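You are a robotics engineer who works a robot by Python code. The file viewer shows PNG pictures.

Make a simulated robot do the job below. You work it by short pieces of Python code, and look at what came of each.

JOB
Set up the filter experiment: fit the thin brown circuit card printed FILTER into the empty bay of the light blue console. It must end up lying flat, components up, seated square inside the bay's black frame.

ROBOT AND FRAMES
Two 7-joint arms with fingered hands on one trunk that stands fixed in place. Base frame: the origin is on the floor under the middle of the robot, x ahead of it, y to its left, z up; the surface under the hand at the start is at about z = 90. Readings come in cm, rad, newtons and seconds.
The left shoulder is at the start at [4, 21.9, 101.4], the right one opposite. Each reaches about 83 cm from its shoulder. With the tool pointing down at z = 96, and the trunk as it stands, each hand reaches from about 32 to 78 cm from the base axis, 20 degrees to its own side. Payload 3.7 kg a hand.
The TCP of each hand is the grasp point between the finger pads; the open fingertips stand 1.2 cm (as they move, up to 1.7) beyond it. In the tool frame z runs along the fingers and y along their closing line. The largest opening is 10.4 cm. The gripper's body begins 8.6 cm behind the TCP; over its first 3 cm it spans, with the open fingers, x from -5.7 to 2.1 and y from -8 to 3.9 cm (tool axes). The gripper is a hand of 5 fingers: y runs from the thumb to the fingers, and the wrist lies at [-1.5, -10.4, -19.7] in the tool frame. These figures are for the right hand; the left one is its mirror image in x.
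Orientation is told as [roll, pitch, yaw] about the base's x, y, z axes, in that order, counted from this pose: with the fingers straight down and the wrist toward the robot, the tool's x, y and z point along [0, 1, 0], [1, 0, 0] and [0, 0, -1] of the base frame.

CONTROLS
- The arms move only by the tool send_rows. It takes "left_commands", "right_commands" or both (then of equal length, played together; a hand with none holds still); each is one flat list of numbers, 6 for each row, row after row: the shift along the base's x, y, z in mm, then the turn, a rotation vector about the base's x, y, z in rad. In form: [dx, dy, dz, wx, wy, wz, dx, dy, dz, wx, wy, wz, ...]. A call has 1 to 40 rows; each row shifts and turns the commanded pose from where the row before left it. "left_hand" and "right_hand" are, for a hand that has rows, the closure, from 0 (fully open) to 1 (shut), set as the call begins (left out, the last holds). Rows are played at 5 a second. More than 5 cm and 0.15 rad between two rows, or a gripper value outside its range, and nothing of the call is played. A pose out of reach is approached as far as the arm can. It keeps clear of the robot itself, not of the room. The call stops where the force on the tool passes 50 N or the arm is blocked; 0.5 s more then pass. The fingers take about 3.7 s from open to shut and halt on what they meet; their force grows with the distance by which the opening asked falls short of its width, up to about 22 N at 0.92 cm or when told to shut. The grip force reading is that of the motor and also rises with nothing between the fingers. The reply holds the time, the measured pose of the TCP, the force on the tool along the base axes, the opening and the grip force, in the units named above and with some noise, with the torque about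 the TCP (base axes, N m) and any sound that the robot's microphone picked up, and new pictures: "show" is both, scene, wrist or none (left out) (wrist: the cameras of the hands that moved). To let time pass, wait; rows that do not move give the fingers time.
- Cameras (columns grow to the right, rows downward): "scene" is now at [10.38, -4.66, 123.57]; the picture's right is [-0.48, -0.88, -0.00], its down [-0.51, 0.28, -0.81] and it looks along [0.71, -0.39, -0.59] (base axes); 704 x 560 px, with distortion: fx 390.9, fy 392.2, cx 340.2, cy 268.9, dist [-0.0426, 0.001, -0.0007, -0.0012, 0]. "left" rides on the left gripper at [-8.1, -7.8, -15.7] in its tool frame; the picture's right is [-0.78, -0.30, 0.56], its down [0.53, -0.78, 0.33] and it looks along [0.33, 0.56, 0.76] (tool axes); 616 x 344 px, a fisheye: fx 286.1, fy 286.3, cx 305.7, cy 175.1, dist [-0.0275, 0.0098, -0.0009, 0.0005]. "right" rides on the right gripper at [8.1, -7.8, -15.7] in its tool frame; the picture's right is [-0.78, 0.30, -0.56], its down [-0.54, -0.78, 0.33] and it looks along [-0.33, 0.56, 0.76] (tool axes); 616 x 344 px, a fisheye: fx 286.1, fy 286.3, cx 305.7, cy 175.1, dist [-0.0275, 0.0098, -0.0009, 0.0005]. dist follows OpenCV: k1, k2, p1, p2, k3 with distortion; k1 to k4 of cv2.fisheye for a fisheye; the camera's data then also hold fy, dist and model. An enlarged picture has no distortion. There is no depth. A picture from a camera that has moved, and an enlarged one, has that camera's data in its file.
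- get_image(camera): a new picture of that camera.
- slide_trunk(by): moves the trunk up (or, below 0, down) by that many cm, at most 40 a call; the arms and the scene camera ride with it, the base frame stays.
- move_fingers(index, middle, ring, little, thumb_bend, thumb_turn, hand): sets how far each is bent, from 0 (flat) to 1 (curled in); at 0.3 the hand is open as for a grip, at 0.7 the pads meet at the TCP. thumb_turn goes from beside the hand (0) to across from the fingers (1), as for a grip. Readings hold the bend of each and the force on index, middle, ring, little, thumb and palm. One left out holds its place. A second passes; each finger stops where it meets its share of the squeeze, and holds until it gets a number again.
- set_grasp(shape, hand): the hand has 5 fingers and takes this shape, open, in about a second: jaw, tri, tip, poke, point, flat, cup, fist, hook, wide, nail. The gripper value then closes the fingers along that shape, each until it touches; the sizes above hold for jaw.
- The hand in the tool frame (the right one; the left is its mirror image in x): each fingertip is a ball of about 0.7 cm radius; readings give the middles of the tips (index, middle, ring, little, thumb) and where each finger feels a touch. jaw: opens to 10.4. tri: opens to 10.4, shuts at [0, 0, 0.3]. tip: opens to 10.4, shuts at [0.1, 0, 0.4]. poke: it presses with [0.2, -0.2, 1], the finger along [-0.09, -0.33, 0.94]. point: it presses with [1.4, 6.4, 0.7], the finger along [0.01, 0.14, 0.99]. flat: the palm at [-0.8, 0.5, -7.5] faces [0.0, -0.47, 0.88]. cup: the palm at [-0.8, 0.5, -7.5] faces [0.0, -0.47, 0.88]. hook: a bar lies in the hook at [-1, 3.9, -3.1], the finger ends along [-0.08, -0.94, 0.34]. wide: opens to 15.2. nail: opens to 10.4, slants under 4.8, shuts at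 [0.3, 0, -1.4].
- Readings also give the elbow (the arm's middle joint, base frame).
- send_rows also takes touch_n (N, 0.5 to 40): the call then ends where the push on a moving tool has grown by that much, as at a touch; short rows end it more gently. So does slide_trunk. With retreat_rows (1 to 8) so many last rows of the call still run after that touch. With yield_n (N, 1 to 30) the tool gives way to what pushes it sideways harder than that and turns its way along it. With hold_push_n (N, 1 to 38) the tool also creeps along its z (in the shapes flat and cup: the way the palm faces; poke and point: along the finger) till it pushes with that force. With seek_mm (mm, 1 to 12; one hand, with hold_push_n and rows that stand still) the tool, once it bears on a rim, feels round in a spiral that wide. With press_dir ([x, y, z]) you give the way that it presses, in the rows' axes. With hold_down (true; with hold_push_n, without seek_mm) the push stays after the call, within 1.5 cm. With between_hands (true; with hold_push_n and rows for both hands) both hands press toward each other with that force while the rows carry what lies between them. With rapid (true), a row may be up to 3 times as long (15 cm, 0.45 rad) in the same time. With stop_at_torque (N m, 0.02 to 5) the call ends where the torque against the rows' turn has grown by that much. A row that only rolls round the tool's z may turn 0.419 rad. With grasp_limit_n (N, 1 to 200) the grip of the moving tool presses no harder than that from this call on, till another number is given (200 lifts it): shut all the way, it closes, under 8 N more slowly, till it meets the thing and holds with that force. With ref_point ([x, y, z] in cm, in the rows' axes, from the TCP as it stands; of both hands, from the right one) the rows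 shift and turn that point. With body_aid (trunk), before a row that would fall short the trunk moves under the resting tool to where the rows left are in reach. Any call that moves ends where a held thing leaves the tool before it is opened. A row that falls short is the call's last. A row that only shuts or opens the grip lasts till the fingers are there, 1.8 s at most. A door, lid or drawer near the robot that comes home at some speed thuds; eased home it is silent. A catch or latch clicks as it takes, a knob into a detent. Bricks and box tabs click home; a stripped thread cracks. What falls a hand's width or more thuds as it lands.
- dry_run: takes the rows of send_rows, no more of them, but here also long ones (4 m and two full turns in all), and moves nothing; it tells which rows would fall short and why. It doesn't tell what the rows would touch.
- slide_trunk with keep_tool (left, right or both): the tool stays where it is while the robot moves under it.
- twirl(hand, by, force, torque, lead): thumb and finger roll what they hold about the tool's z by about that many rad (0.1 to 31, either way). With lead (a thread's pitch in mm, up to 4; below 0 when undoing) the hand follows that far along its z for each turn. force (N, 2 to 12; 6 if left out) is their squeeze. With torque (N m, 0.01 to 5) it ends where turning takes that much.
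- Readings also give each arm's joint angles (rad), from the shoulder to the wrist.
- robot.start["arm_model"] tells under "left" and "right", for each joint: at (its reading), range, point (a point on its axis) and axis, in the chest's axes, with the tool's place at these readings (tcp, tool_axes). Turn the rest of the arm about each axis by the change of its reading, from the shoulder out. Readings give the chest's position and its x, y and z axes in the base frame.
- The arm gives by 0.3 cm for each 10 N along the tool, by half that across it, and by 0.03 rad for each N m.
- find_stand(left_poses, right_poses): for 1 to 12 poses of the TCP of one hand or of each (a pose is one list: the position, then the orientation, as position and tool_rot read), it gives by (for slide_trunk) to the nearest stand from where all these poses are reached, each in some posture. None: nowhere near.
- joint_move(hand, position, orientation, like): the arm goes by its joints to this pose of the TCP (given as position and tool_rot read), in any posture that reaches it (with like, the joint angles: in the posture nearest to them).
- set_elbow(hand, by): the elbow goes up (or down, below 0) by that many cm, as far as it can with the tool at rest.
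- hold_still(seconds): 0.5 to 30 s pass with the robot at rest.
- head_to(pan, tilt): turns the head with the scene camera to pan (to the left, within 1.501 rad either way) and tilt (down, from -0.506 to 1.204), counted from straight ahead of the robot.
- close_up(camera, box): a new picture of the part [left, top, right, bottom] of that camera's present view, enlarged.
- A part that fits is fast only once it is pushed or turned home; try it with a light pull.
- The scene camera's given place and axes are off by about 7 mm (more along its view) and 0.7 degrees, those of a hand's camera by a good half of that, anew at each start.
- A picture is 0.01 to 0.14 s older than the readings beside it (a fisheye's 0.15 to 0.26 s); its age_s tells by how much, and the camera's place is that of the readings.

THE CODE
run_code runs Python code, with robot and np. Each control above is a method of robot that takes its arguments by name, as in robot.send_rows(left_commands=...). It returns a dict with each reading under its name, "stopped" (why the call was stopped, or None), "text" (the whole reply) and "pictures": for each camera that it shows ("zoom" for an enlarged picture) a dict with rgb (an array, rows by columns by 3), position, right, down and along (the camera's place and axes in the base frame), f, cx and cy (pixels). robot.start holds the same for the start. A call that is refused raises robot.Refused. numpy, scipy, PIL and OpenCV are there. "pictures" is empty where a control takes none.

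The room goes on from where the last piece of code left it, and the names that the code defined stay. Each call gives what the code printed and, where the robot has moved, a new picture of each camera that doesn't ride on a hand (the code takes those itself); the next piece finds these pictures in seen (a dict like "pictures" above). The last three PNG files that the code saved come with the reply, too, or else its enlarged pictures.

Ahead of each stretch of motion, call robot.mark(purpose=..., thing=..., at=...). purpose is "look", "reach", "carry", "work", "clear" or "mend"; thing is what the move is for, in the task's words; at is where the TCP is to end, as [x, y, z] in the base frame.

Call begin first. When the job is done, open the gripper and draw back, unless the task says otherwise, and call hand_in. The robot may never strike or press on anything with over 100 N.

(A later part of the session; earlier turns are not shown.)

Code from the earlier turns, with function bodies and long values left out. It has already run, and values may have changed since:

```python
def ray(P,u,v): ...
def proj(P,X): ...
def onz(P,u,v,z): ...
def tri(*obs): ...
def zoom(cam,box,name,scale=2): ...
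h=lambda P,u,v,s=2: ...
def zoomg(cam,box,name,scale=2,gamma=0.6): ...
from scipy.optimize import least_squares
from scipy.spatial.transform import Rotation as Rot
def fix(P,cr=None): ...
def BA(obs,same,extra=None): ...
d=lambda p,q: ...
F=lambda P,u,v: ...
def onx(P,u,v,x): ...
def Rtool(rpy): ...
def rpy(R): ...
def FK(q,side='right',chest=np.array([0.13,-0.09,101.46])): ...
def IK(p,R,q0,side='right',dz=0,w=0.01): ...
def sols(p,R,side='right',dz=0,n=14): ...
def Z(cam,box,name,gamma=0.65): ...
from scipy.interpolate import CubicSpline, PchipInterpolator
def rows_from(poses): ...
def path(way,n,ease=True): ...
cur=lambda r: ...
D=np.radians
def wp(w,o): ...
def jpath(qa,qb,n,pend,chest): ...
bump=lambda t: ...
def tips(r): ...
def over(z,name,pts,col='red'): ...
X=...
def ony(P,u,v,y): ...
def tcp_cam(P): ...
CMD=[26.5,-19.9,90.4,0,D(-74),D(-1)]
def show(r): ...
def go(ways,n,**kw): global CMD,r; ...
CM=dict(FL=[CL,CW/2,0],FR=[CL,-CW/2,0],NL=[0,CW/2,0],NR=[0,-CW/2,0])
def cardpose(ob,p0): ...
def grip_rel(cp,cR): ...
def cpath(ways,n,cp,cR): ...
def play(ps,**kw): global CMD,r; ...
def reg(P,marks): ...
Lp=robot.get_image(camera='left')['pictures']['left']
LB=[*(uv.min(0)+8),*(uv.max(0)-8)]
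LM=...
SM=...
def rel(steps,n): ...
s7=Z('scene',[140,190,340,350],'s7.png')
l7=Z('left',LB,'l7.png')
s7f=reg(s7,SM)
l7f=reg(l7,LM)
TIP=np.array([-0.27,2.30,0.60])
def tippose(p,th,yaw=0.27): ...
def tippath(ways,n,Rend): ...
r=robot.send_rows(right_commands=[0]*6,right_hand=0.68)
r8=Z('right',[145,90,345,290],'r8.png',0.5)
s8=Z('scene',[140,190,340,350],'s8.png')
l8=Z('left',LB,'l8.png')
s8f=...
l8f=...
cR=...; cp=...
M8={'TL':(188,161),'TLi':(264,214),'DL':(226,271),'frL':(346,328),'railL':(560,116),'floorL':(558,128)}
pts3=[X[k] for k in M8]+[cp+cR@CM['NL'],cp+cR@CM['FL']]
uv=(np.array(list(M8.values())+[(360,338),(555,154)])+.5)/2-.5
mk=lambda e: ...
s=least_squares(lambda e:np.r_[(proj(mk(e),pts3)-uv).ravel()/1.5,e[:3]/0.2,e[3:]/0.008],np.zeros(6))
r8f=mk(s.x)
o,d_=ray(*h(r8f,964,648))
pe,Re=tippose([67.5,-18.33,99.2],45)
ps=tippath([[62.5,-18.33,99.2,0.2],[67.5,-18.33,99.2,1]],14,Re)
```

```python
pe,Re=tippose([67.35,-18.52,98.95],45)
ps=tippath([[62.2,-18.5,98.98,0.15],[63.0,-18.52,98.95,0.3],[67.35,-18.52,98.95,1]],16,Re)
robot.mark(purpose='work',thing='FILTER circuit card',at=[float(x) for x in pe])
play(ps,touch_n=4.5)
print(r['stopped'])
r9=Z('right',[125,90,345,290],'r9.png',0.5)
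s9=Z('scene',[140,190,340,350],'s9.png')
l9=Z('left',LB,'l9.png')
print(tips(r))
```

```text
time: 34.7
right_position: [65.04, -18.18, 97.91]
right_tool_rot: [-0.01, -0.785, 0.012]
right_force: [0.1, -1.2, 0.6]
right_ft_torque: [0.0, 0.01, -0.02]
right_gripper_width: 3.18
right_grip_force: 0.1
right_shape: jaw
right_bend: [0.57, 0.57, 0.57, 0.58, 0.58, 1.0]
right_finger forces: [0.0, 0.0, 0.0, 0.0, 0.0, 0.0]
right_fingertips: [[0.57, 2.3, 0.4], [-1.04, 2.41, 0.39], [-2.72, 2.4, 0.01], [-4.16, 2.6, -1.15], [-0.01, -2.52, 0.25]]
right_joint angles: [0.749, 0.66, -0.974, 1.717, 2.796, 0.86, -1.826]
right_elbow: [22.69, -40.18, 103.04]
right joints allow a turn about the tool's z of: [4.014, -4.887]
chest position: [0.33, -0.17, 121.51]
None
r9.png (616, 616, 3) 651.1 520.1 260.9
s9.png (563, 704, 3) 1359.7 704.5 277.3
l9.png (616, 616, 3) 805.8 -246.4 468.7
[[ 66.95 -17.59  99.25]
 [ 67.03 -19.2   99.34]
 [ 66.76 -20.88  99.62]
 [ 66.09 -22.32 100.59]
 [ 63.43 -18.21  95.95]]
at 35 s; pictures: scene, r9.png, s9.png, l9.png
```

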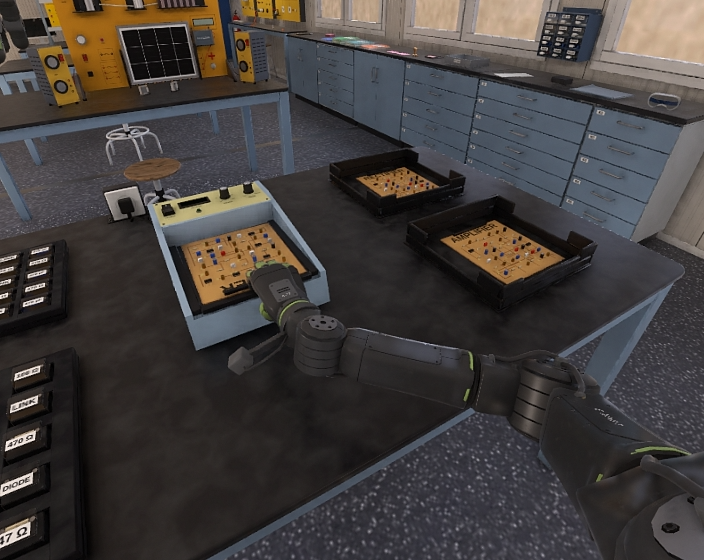

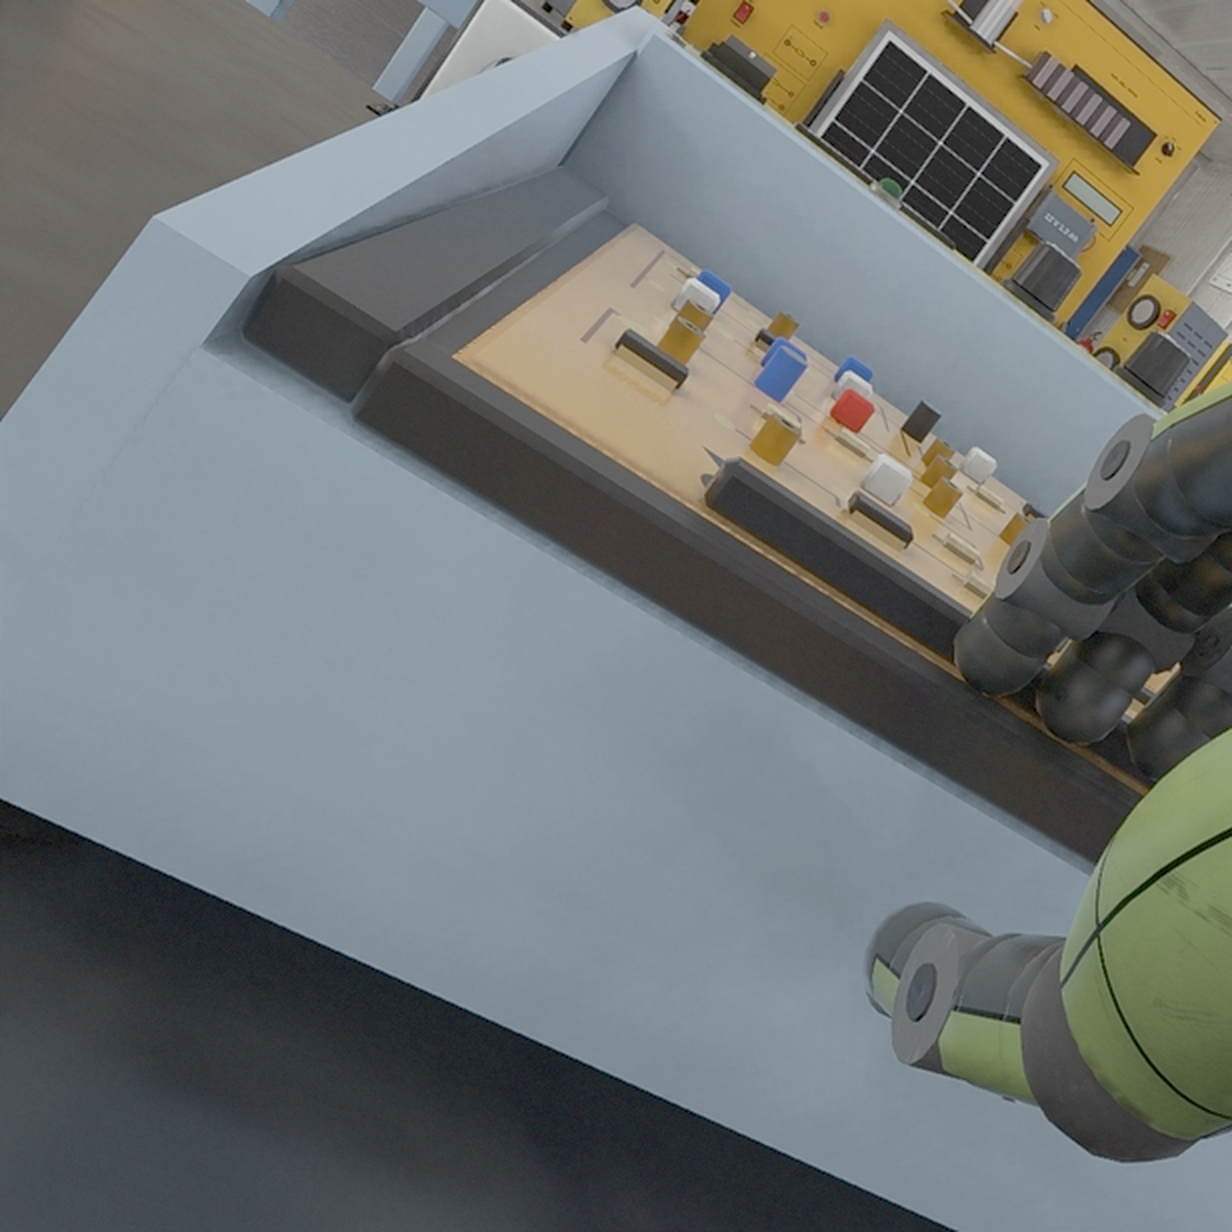

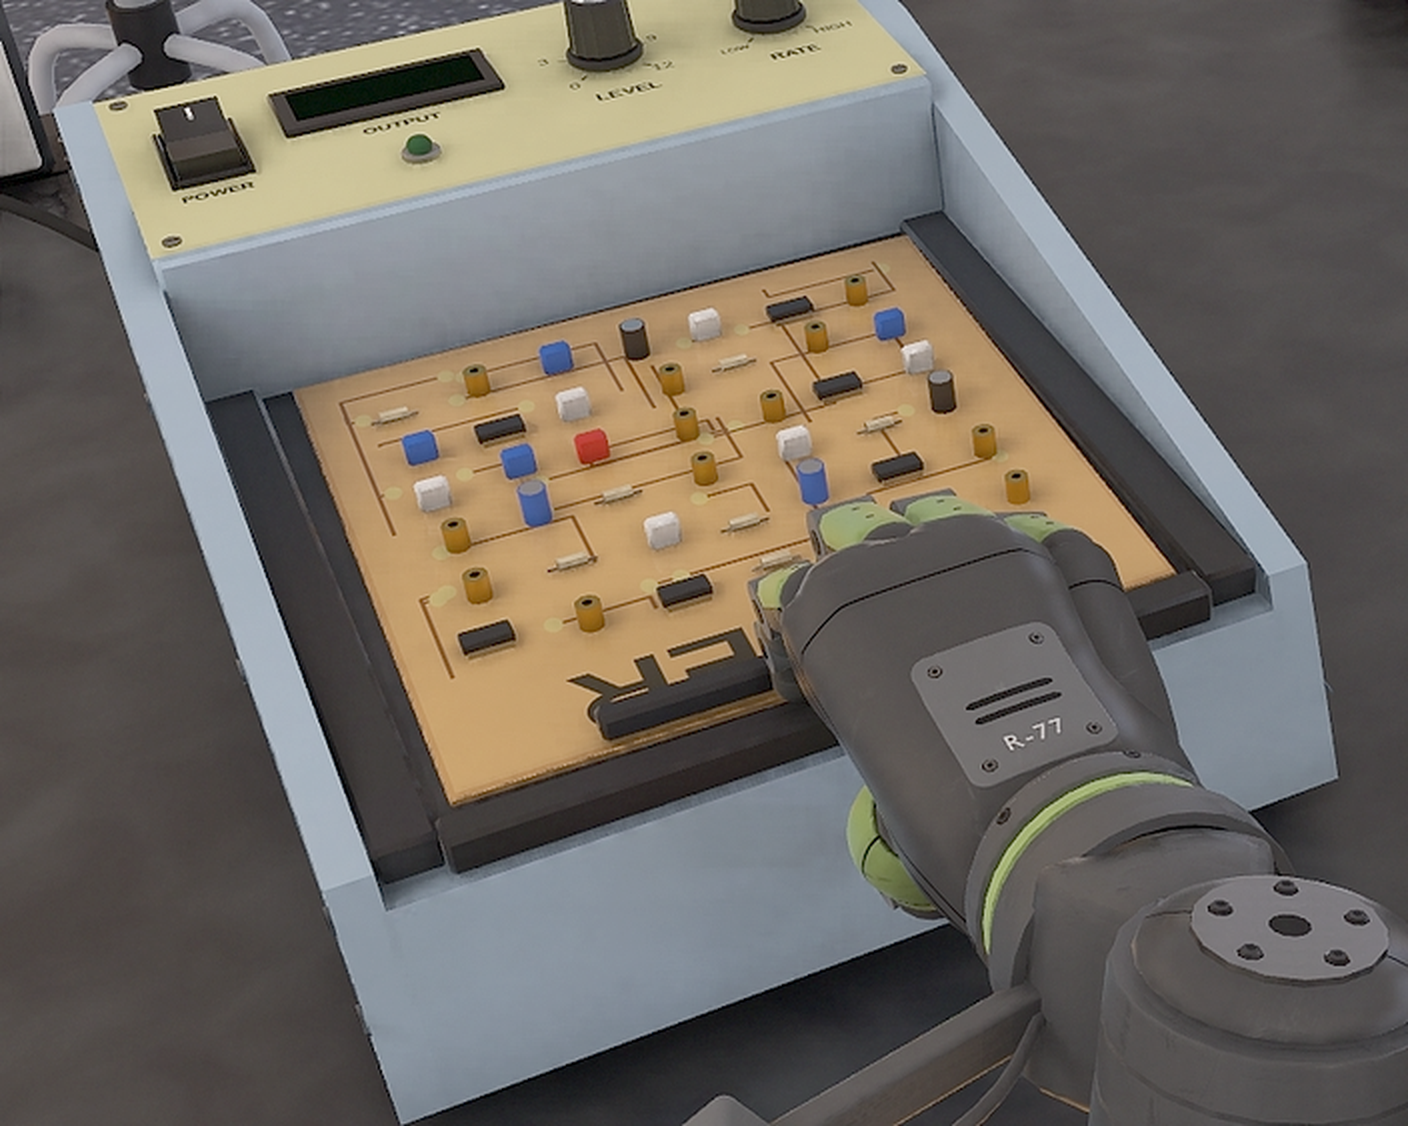

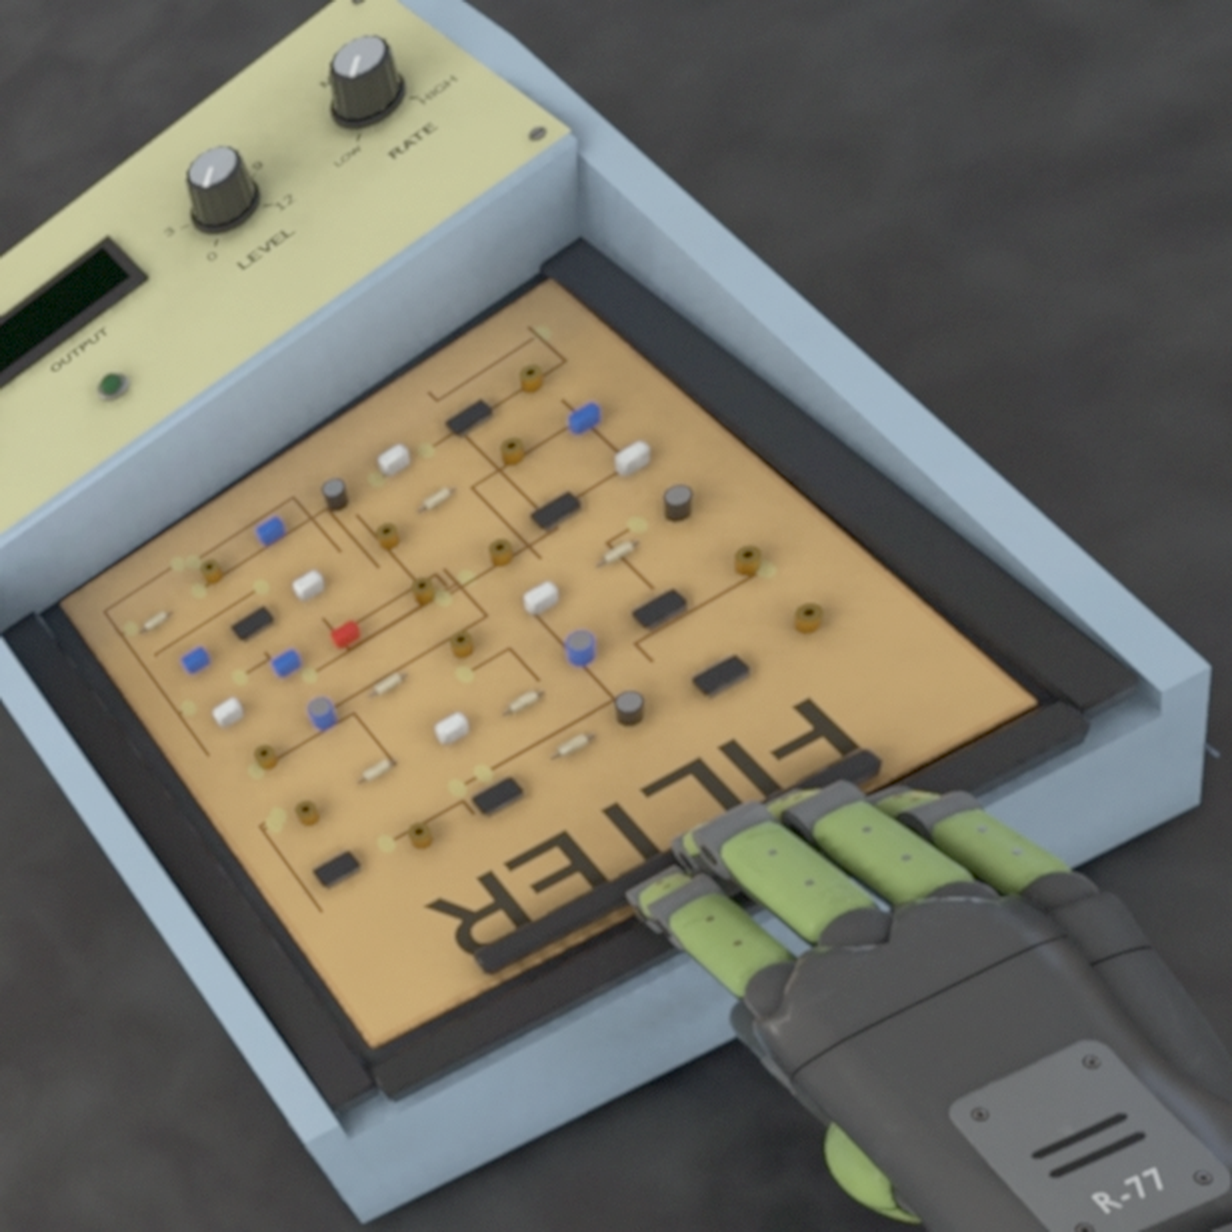

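```python
s9f=reg(s9,dict(BL=(401,1124),BR=(1338,776),TL=(323,891),TR=(1306,563),DL=(386,910),DR=(1271,606),railL=(252,391),railRo=(943,211),scrL=(171,242),scrR=(898,69)))
l9f=reg(l9,LM)
ob=[('FL',h(s9f,293,392)),('FR',h(s9f,906,235)),('FL',h(l9f,60,602)),('FR',h(l9f,551,278)),('NL',h(l9f,372,1048)),('NR',h(l9f,1039,705))]
cp,cR=cardpose(ob,[67.5,-18.3,98.3])
za=Z('scene',[225,200,342,293],'za.png',0.55)
zb=Z('right',[135,95,250,190],'zb.png',0.55)
uv=proj(fix(Lp),[cp+cR@CM[k] for k in ('FR','NR')])
zc=Z('left',[*(uv.min(0)-4),*(uv.max(0)+4)],'zc.png',0.55)
```

```text
reg [-0.02  0.01  0.07] px 0.8
reg [-0.11  0.   -0.1 ] px 2.3
near-edge middle [ 67.55 -18.31  98.2 ] rpy deg [-0.15 -0.18 -0.9 ] rms 0.31244349969439195
FL [89.73 -8.65 98.24]
FR [ 89.41 -28.65  98.3 ]
NL [67.71 -8.31 98.17]
NR [ 67.4  -28.31  98.23]
za.png (563, 704, 3) 2344.5 693.2 415.8
zb.png (616, 616, 3) 1199.7 853.1 471.9
zc.png (616, 616, 3) 1403.0 -837.3 729.6
at 35 s; pictures: za.png, zb.png, zc.png
```

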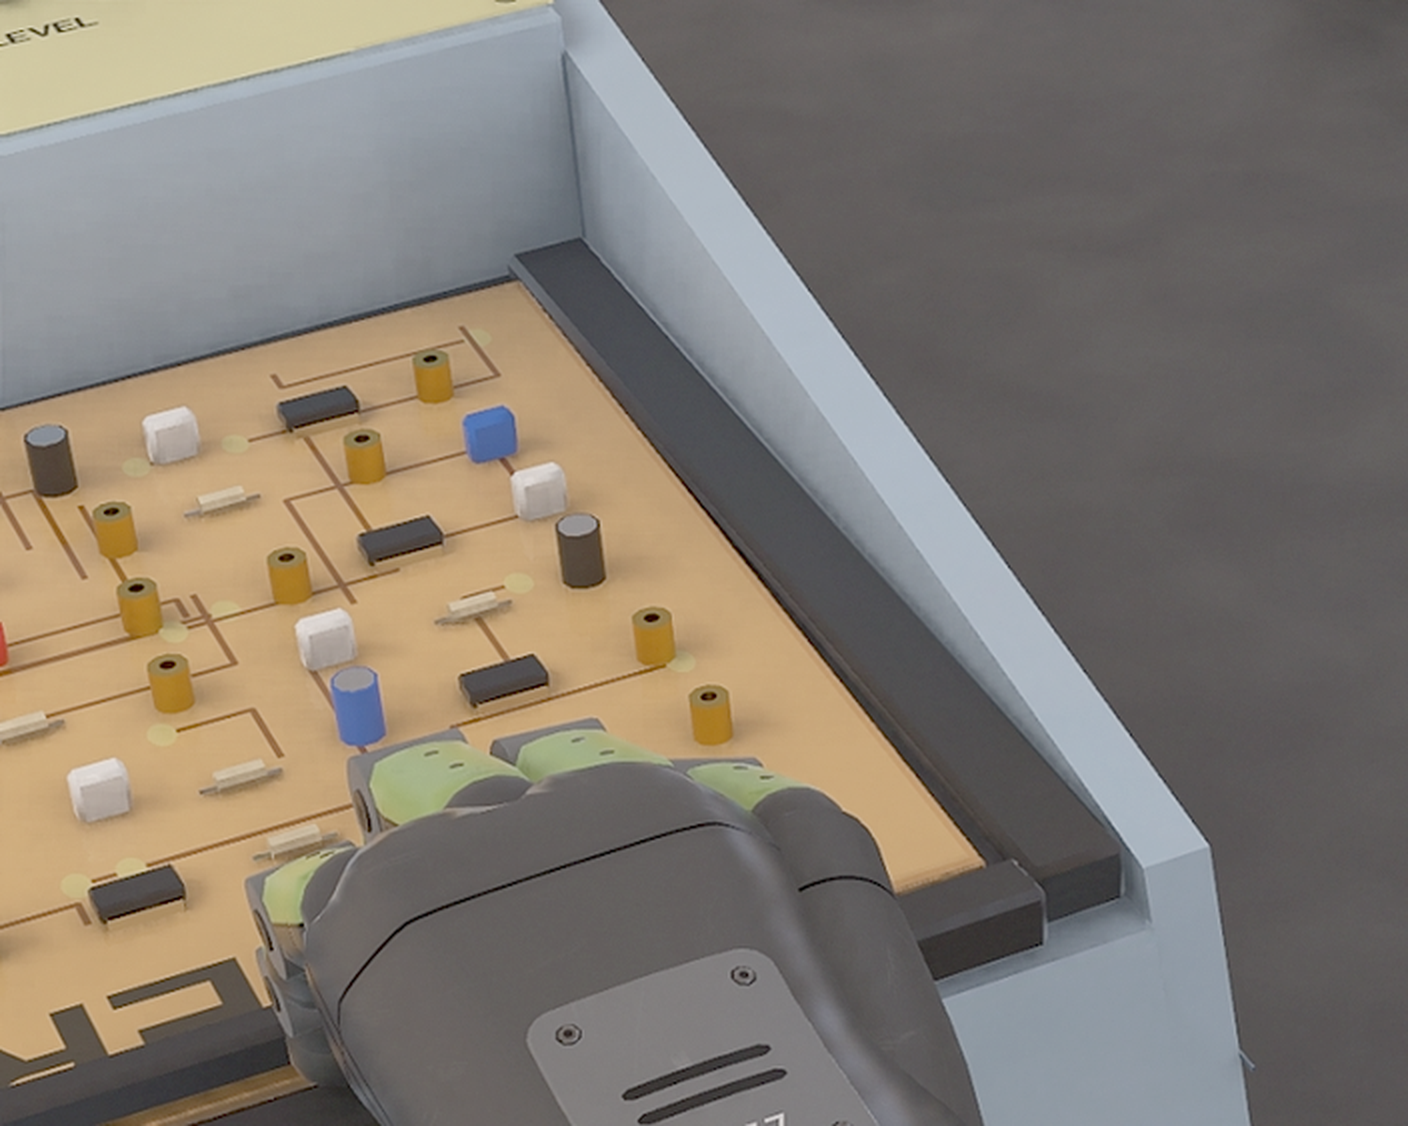

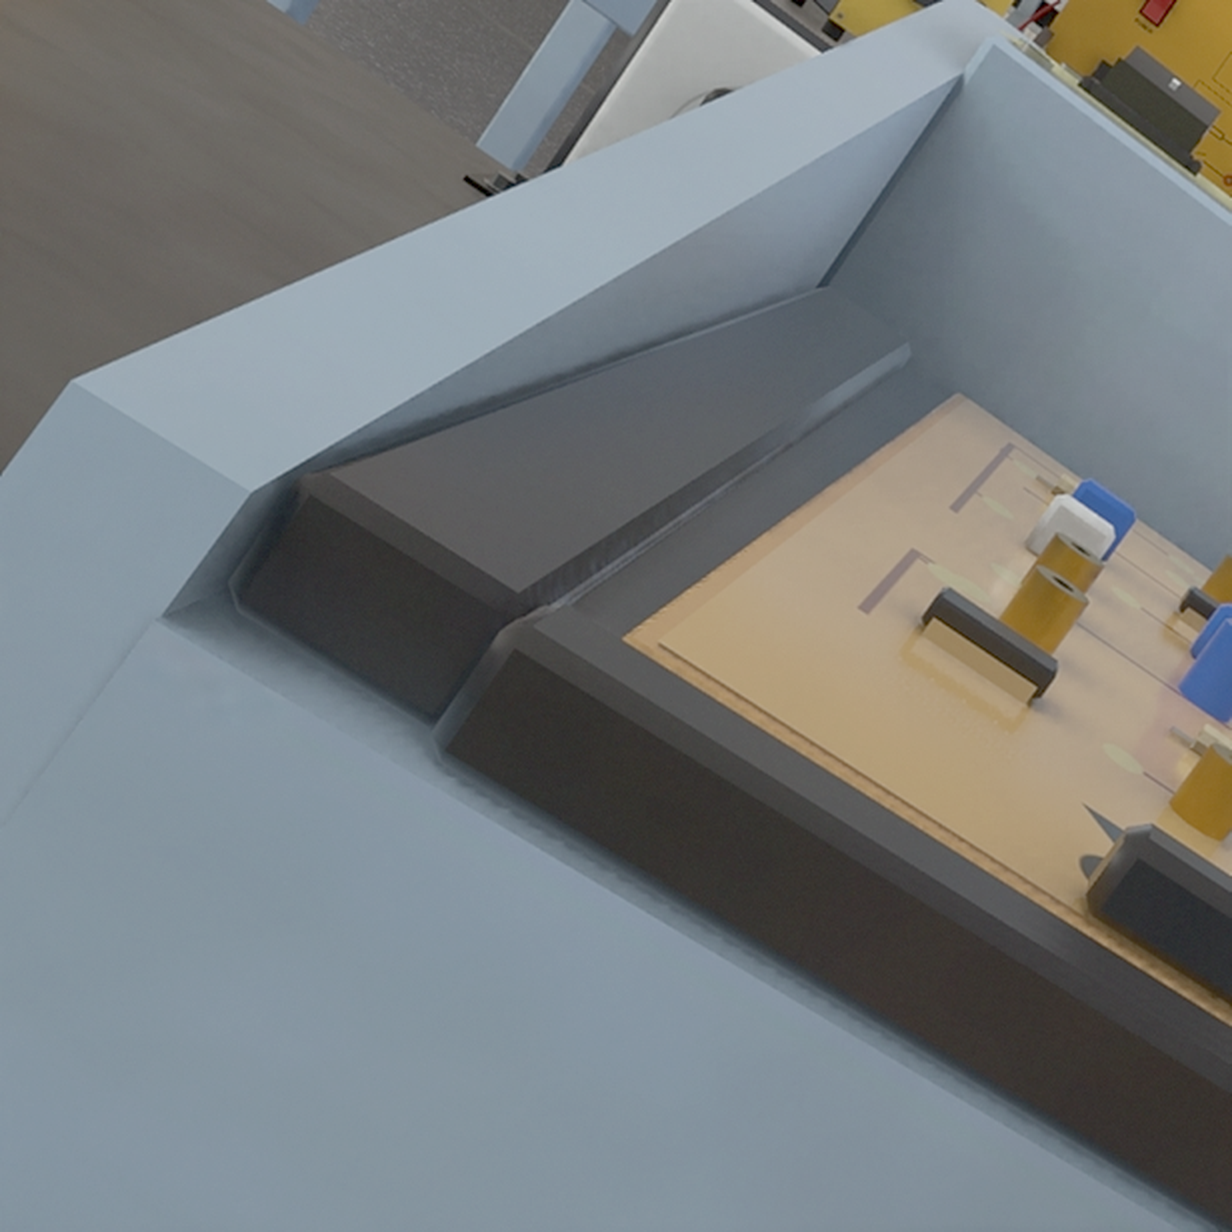

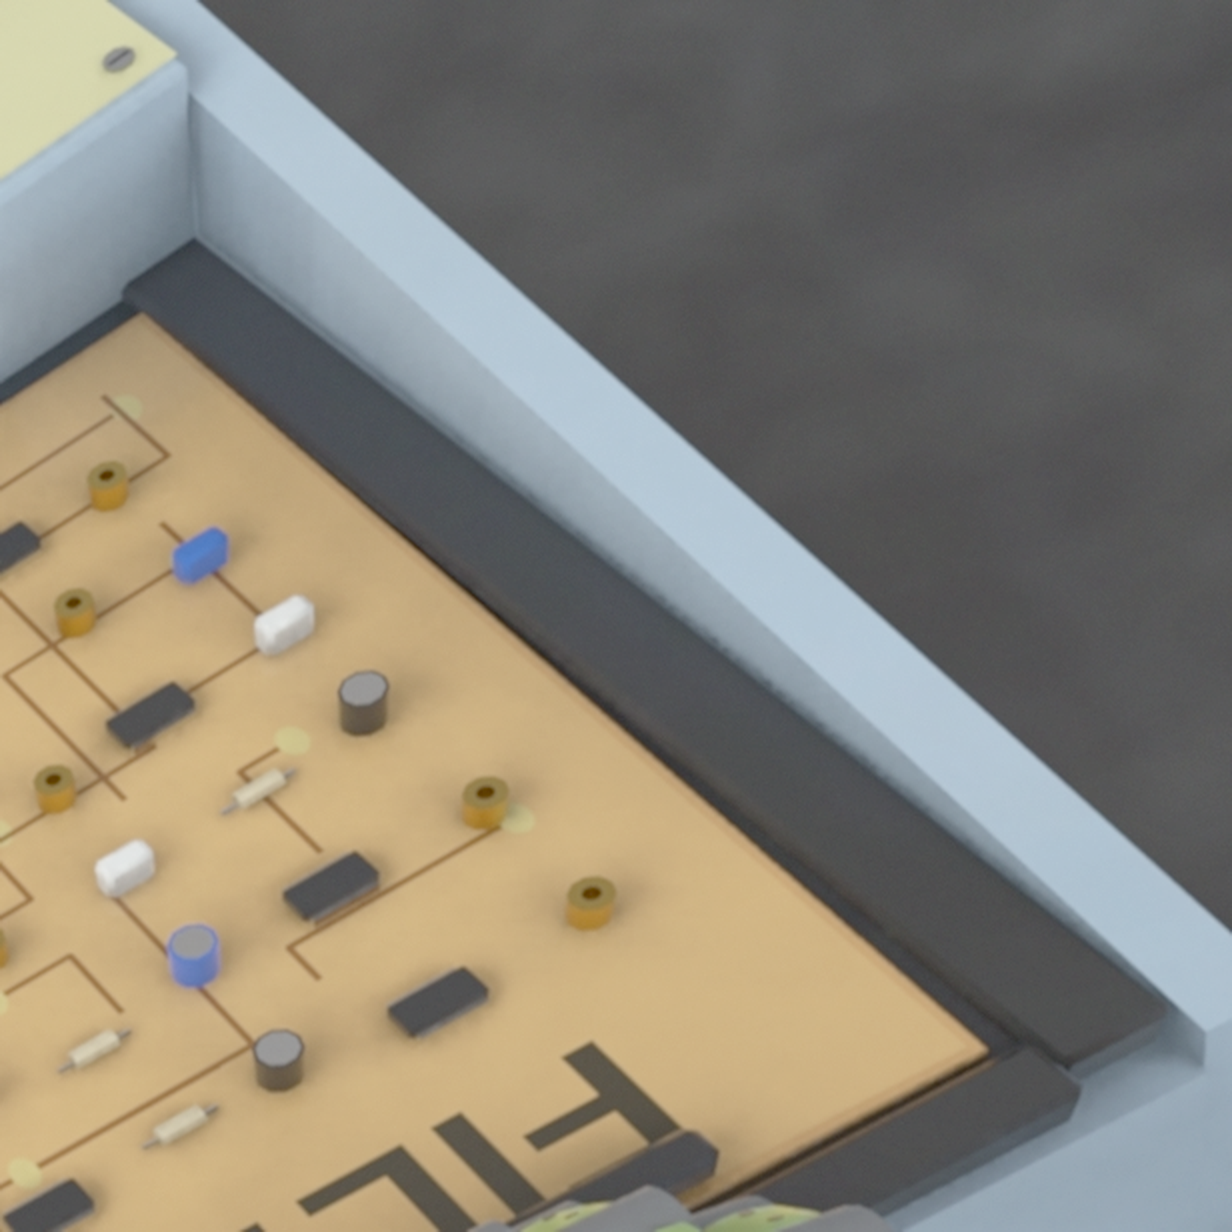

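```python
ps=rel([[-2.5,0,1.5,0,-1,0],[-13,-5,11,0,-10,0]],12)
dr=robot.dry_run(right_commands=rows_from(ps));print(dr['text'])
if 'every row is in reach' in dr['text']:
    robot.mark(purpose='clear',thing='FILTER circuit card',at=[float(x) for x in ps[-1][0]])
    play(ps[:4]);play(ps[3:],right_hand=0.0)
    s10=Z('scene',[140,190,340,350],'s10.png')
    l10=Z('left',LB,'l10.png')
```

```text
every row is in reach
right fingertips at the last pose, as now bent (base frame): [[53.8, -22.5, 110.6], [53.9, -24.2, 110.7], [53.6, -25.8, 110.9], [52.7, -27.3, 111.8], [51.0, -23.2, 106.7]]
time: 35.9
right_position: [62.1, -18.09, 99.78]
right_tool_rot: [-0.01, -0.805, 0.009]
right_force: [-0.4, 0.0, 0.4]
right_ft_torque: [-0.01, 0.01, 0.0]
right_gripper_width: 3.18
right_grip_force: 0.1
right_shape: jaw
right_bend: [0.57, 0.57, 0.57, 0.58, 0.58, 1.0]
right_finger forces: [0.1, 0.0, 0.1, 0.0, 0.0, 0.0]
right_fingertips: [[0.57, 2.3, 0.4], [-1.04, 2.41, 0.39], [-2.72, 2.4, 0.01], [-4.16, 2.6, -1.15], [-0.01, -2.52, 0.25]]
right_joint angles: [0.716, 0.719, -0.965, 1.869, 2.796, 0.944, -1.833]
right_elbow: [21.25, -41.75, 103.38]
right joints allow a turn about the tool's z of: [3.316, -5.061]
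chest position: [0.33, -0.17, 121.51]
time: 38.1
right_position: [52.08, -23.09, 109.0]
right_tool_rot: [-0.007, -0.96, 0.011]
right_force: [-0.5, -0.5, 0.0]
right_ft_torque: [0.01, 0.0, 0.01]
right_gripper_width: 9.8
right_grip_force: 0.1
right_shape: jaw
right_bend: [0.32, 0.3, 0.3, 0.31, 0.34, 0.97]
right_finger forces: [0.0, 0.1, 0.0, 0.0, 0.0, 0.0]
right_fingertips: [[0.6, 5.5, 0.37], [-1.08, 5.89, 0.41], [-2.78, 5.9, 0.0], [-4.32, 5.66, -1.91], [0.0, -6.0, 0.19]]
right_joint angles: [0.579, 1.07, -0.841, 2.337, 2.747, 1.063, -1.726]
right_elbow: [14.05, -48.98, 108.32]
right joints allow a turn about the tool's z of: [2.094, -0.524]
chest position: [0.31, -0.19, 121.37]
s10.png (563, 704, 3) 1359.7 704.5 277.3
l10.png (616, 616, 3) 805.8 -246.4 468.7
at 39 s; pictures: scene, s10.png, l10.png
```

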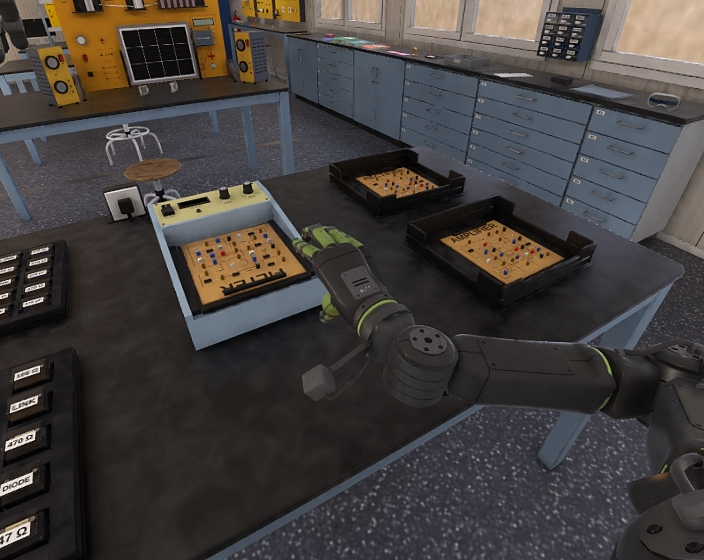

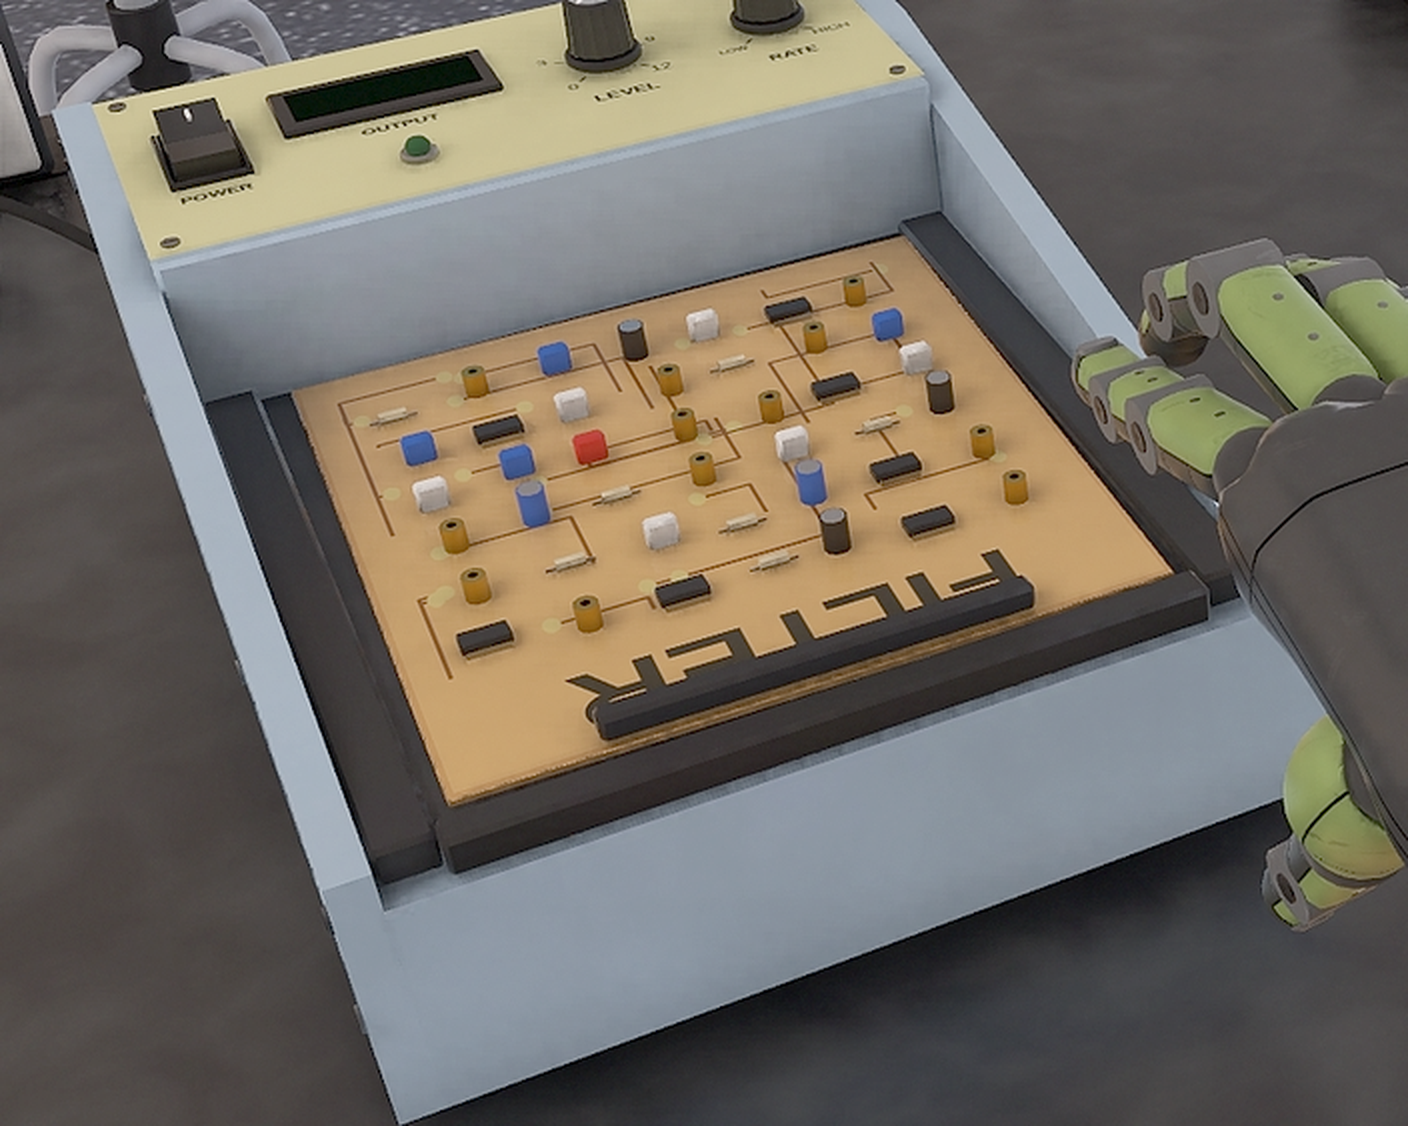

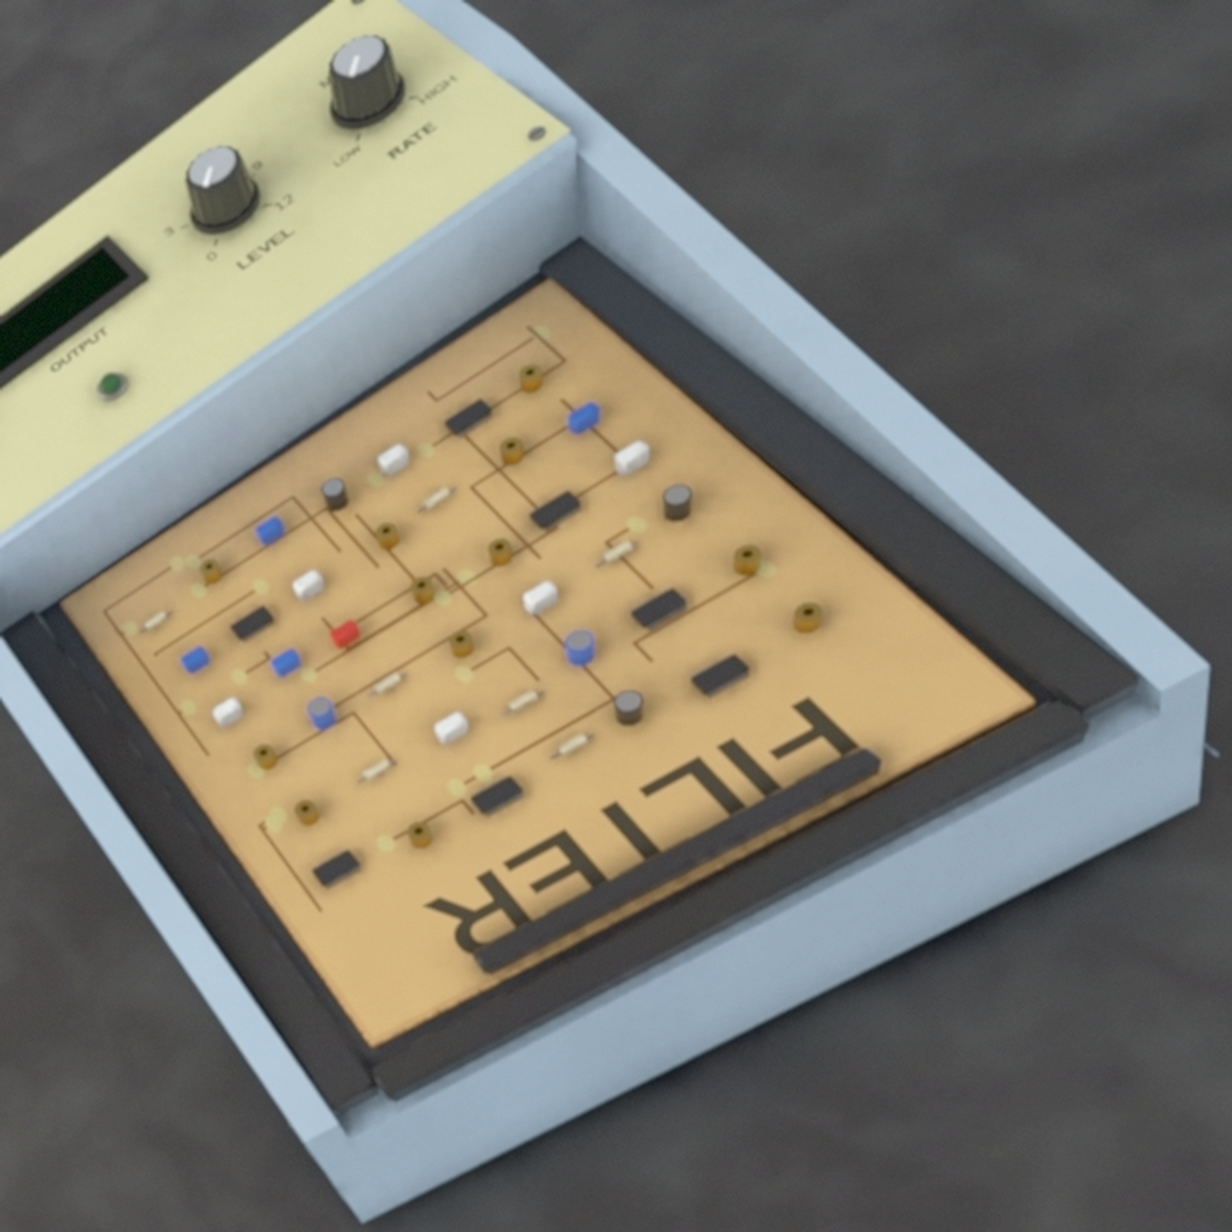

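Request:
hand_in()

```text
Handed in.
```

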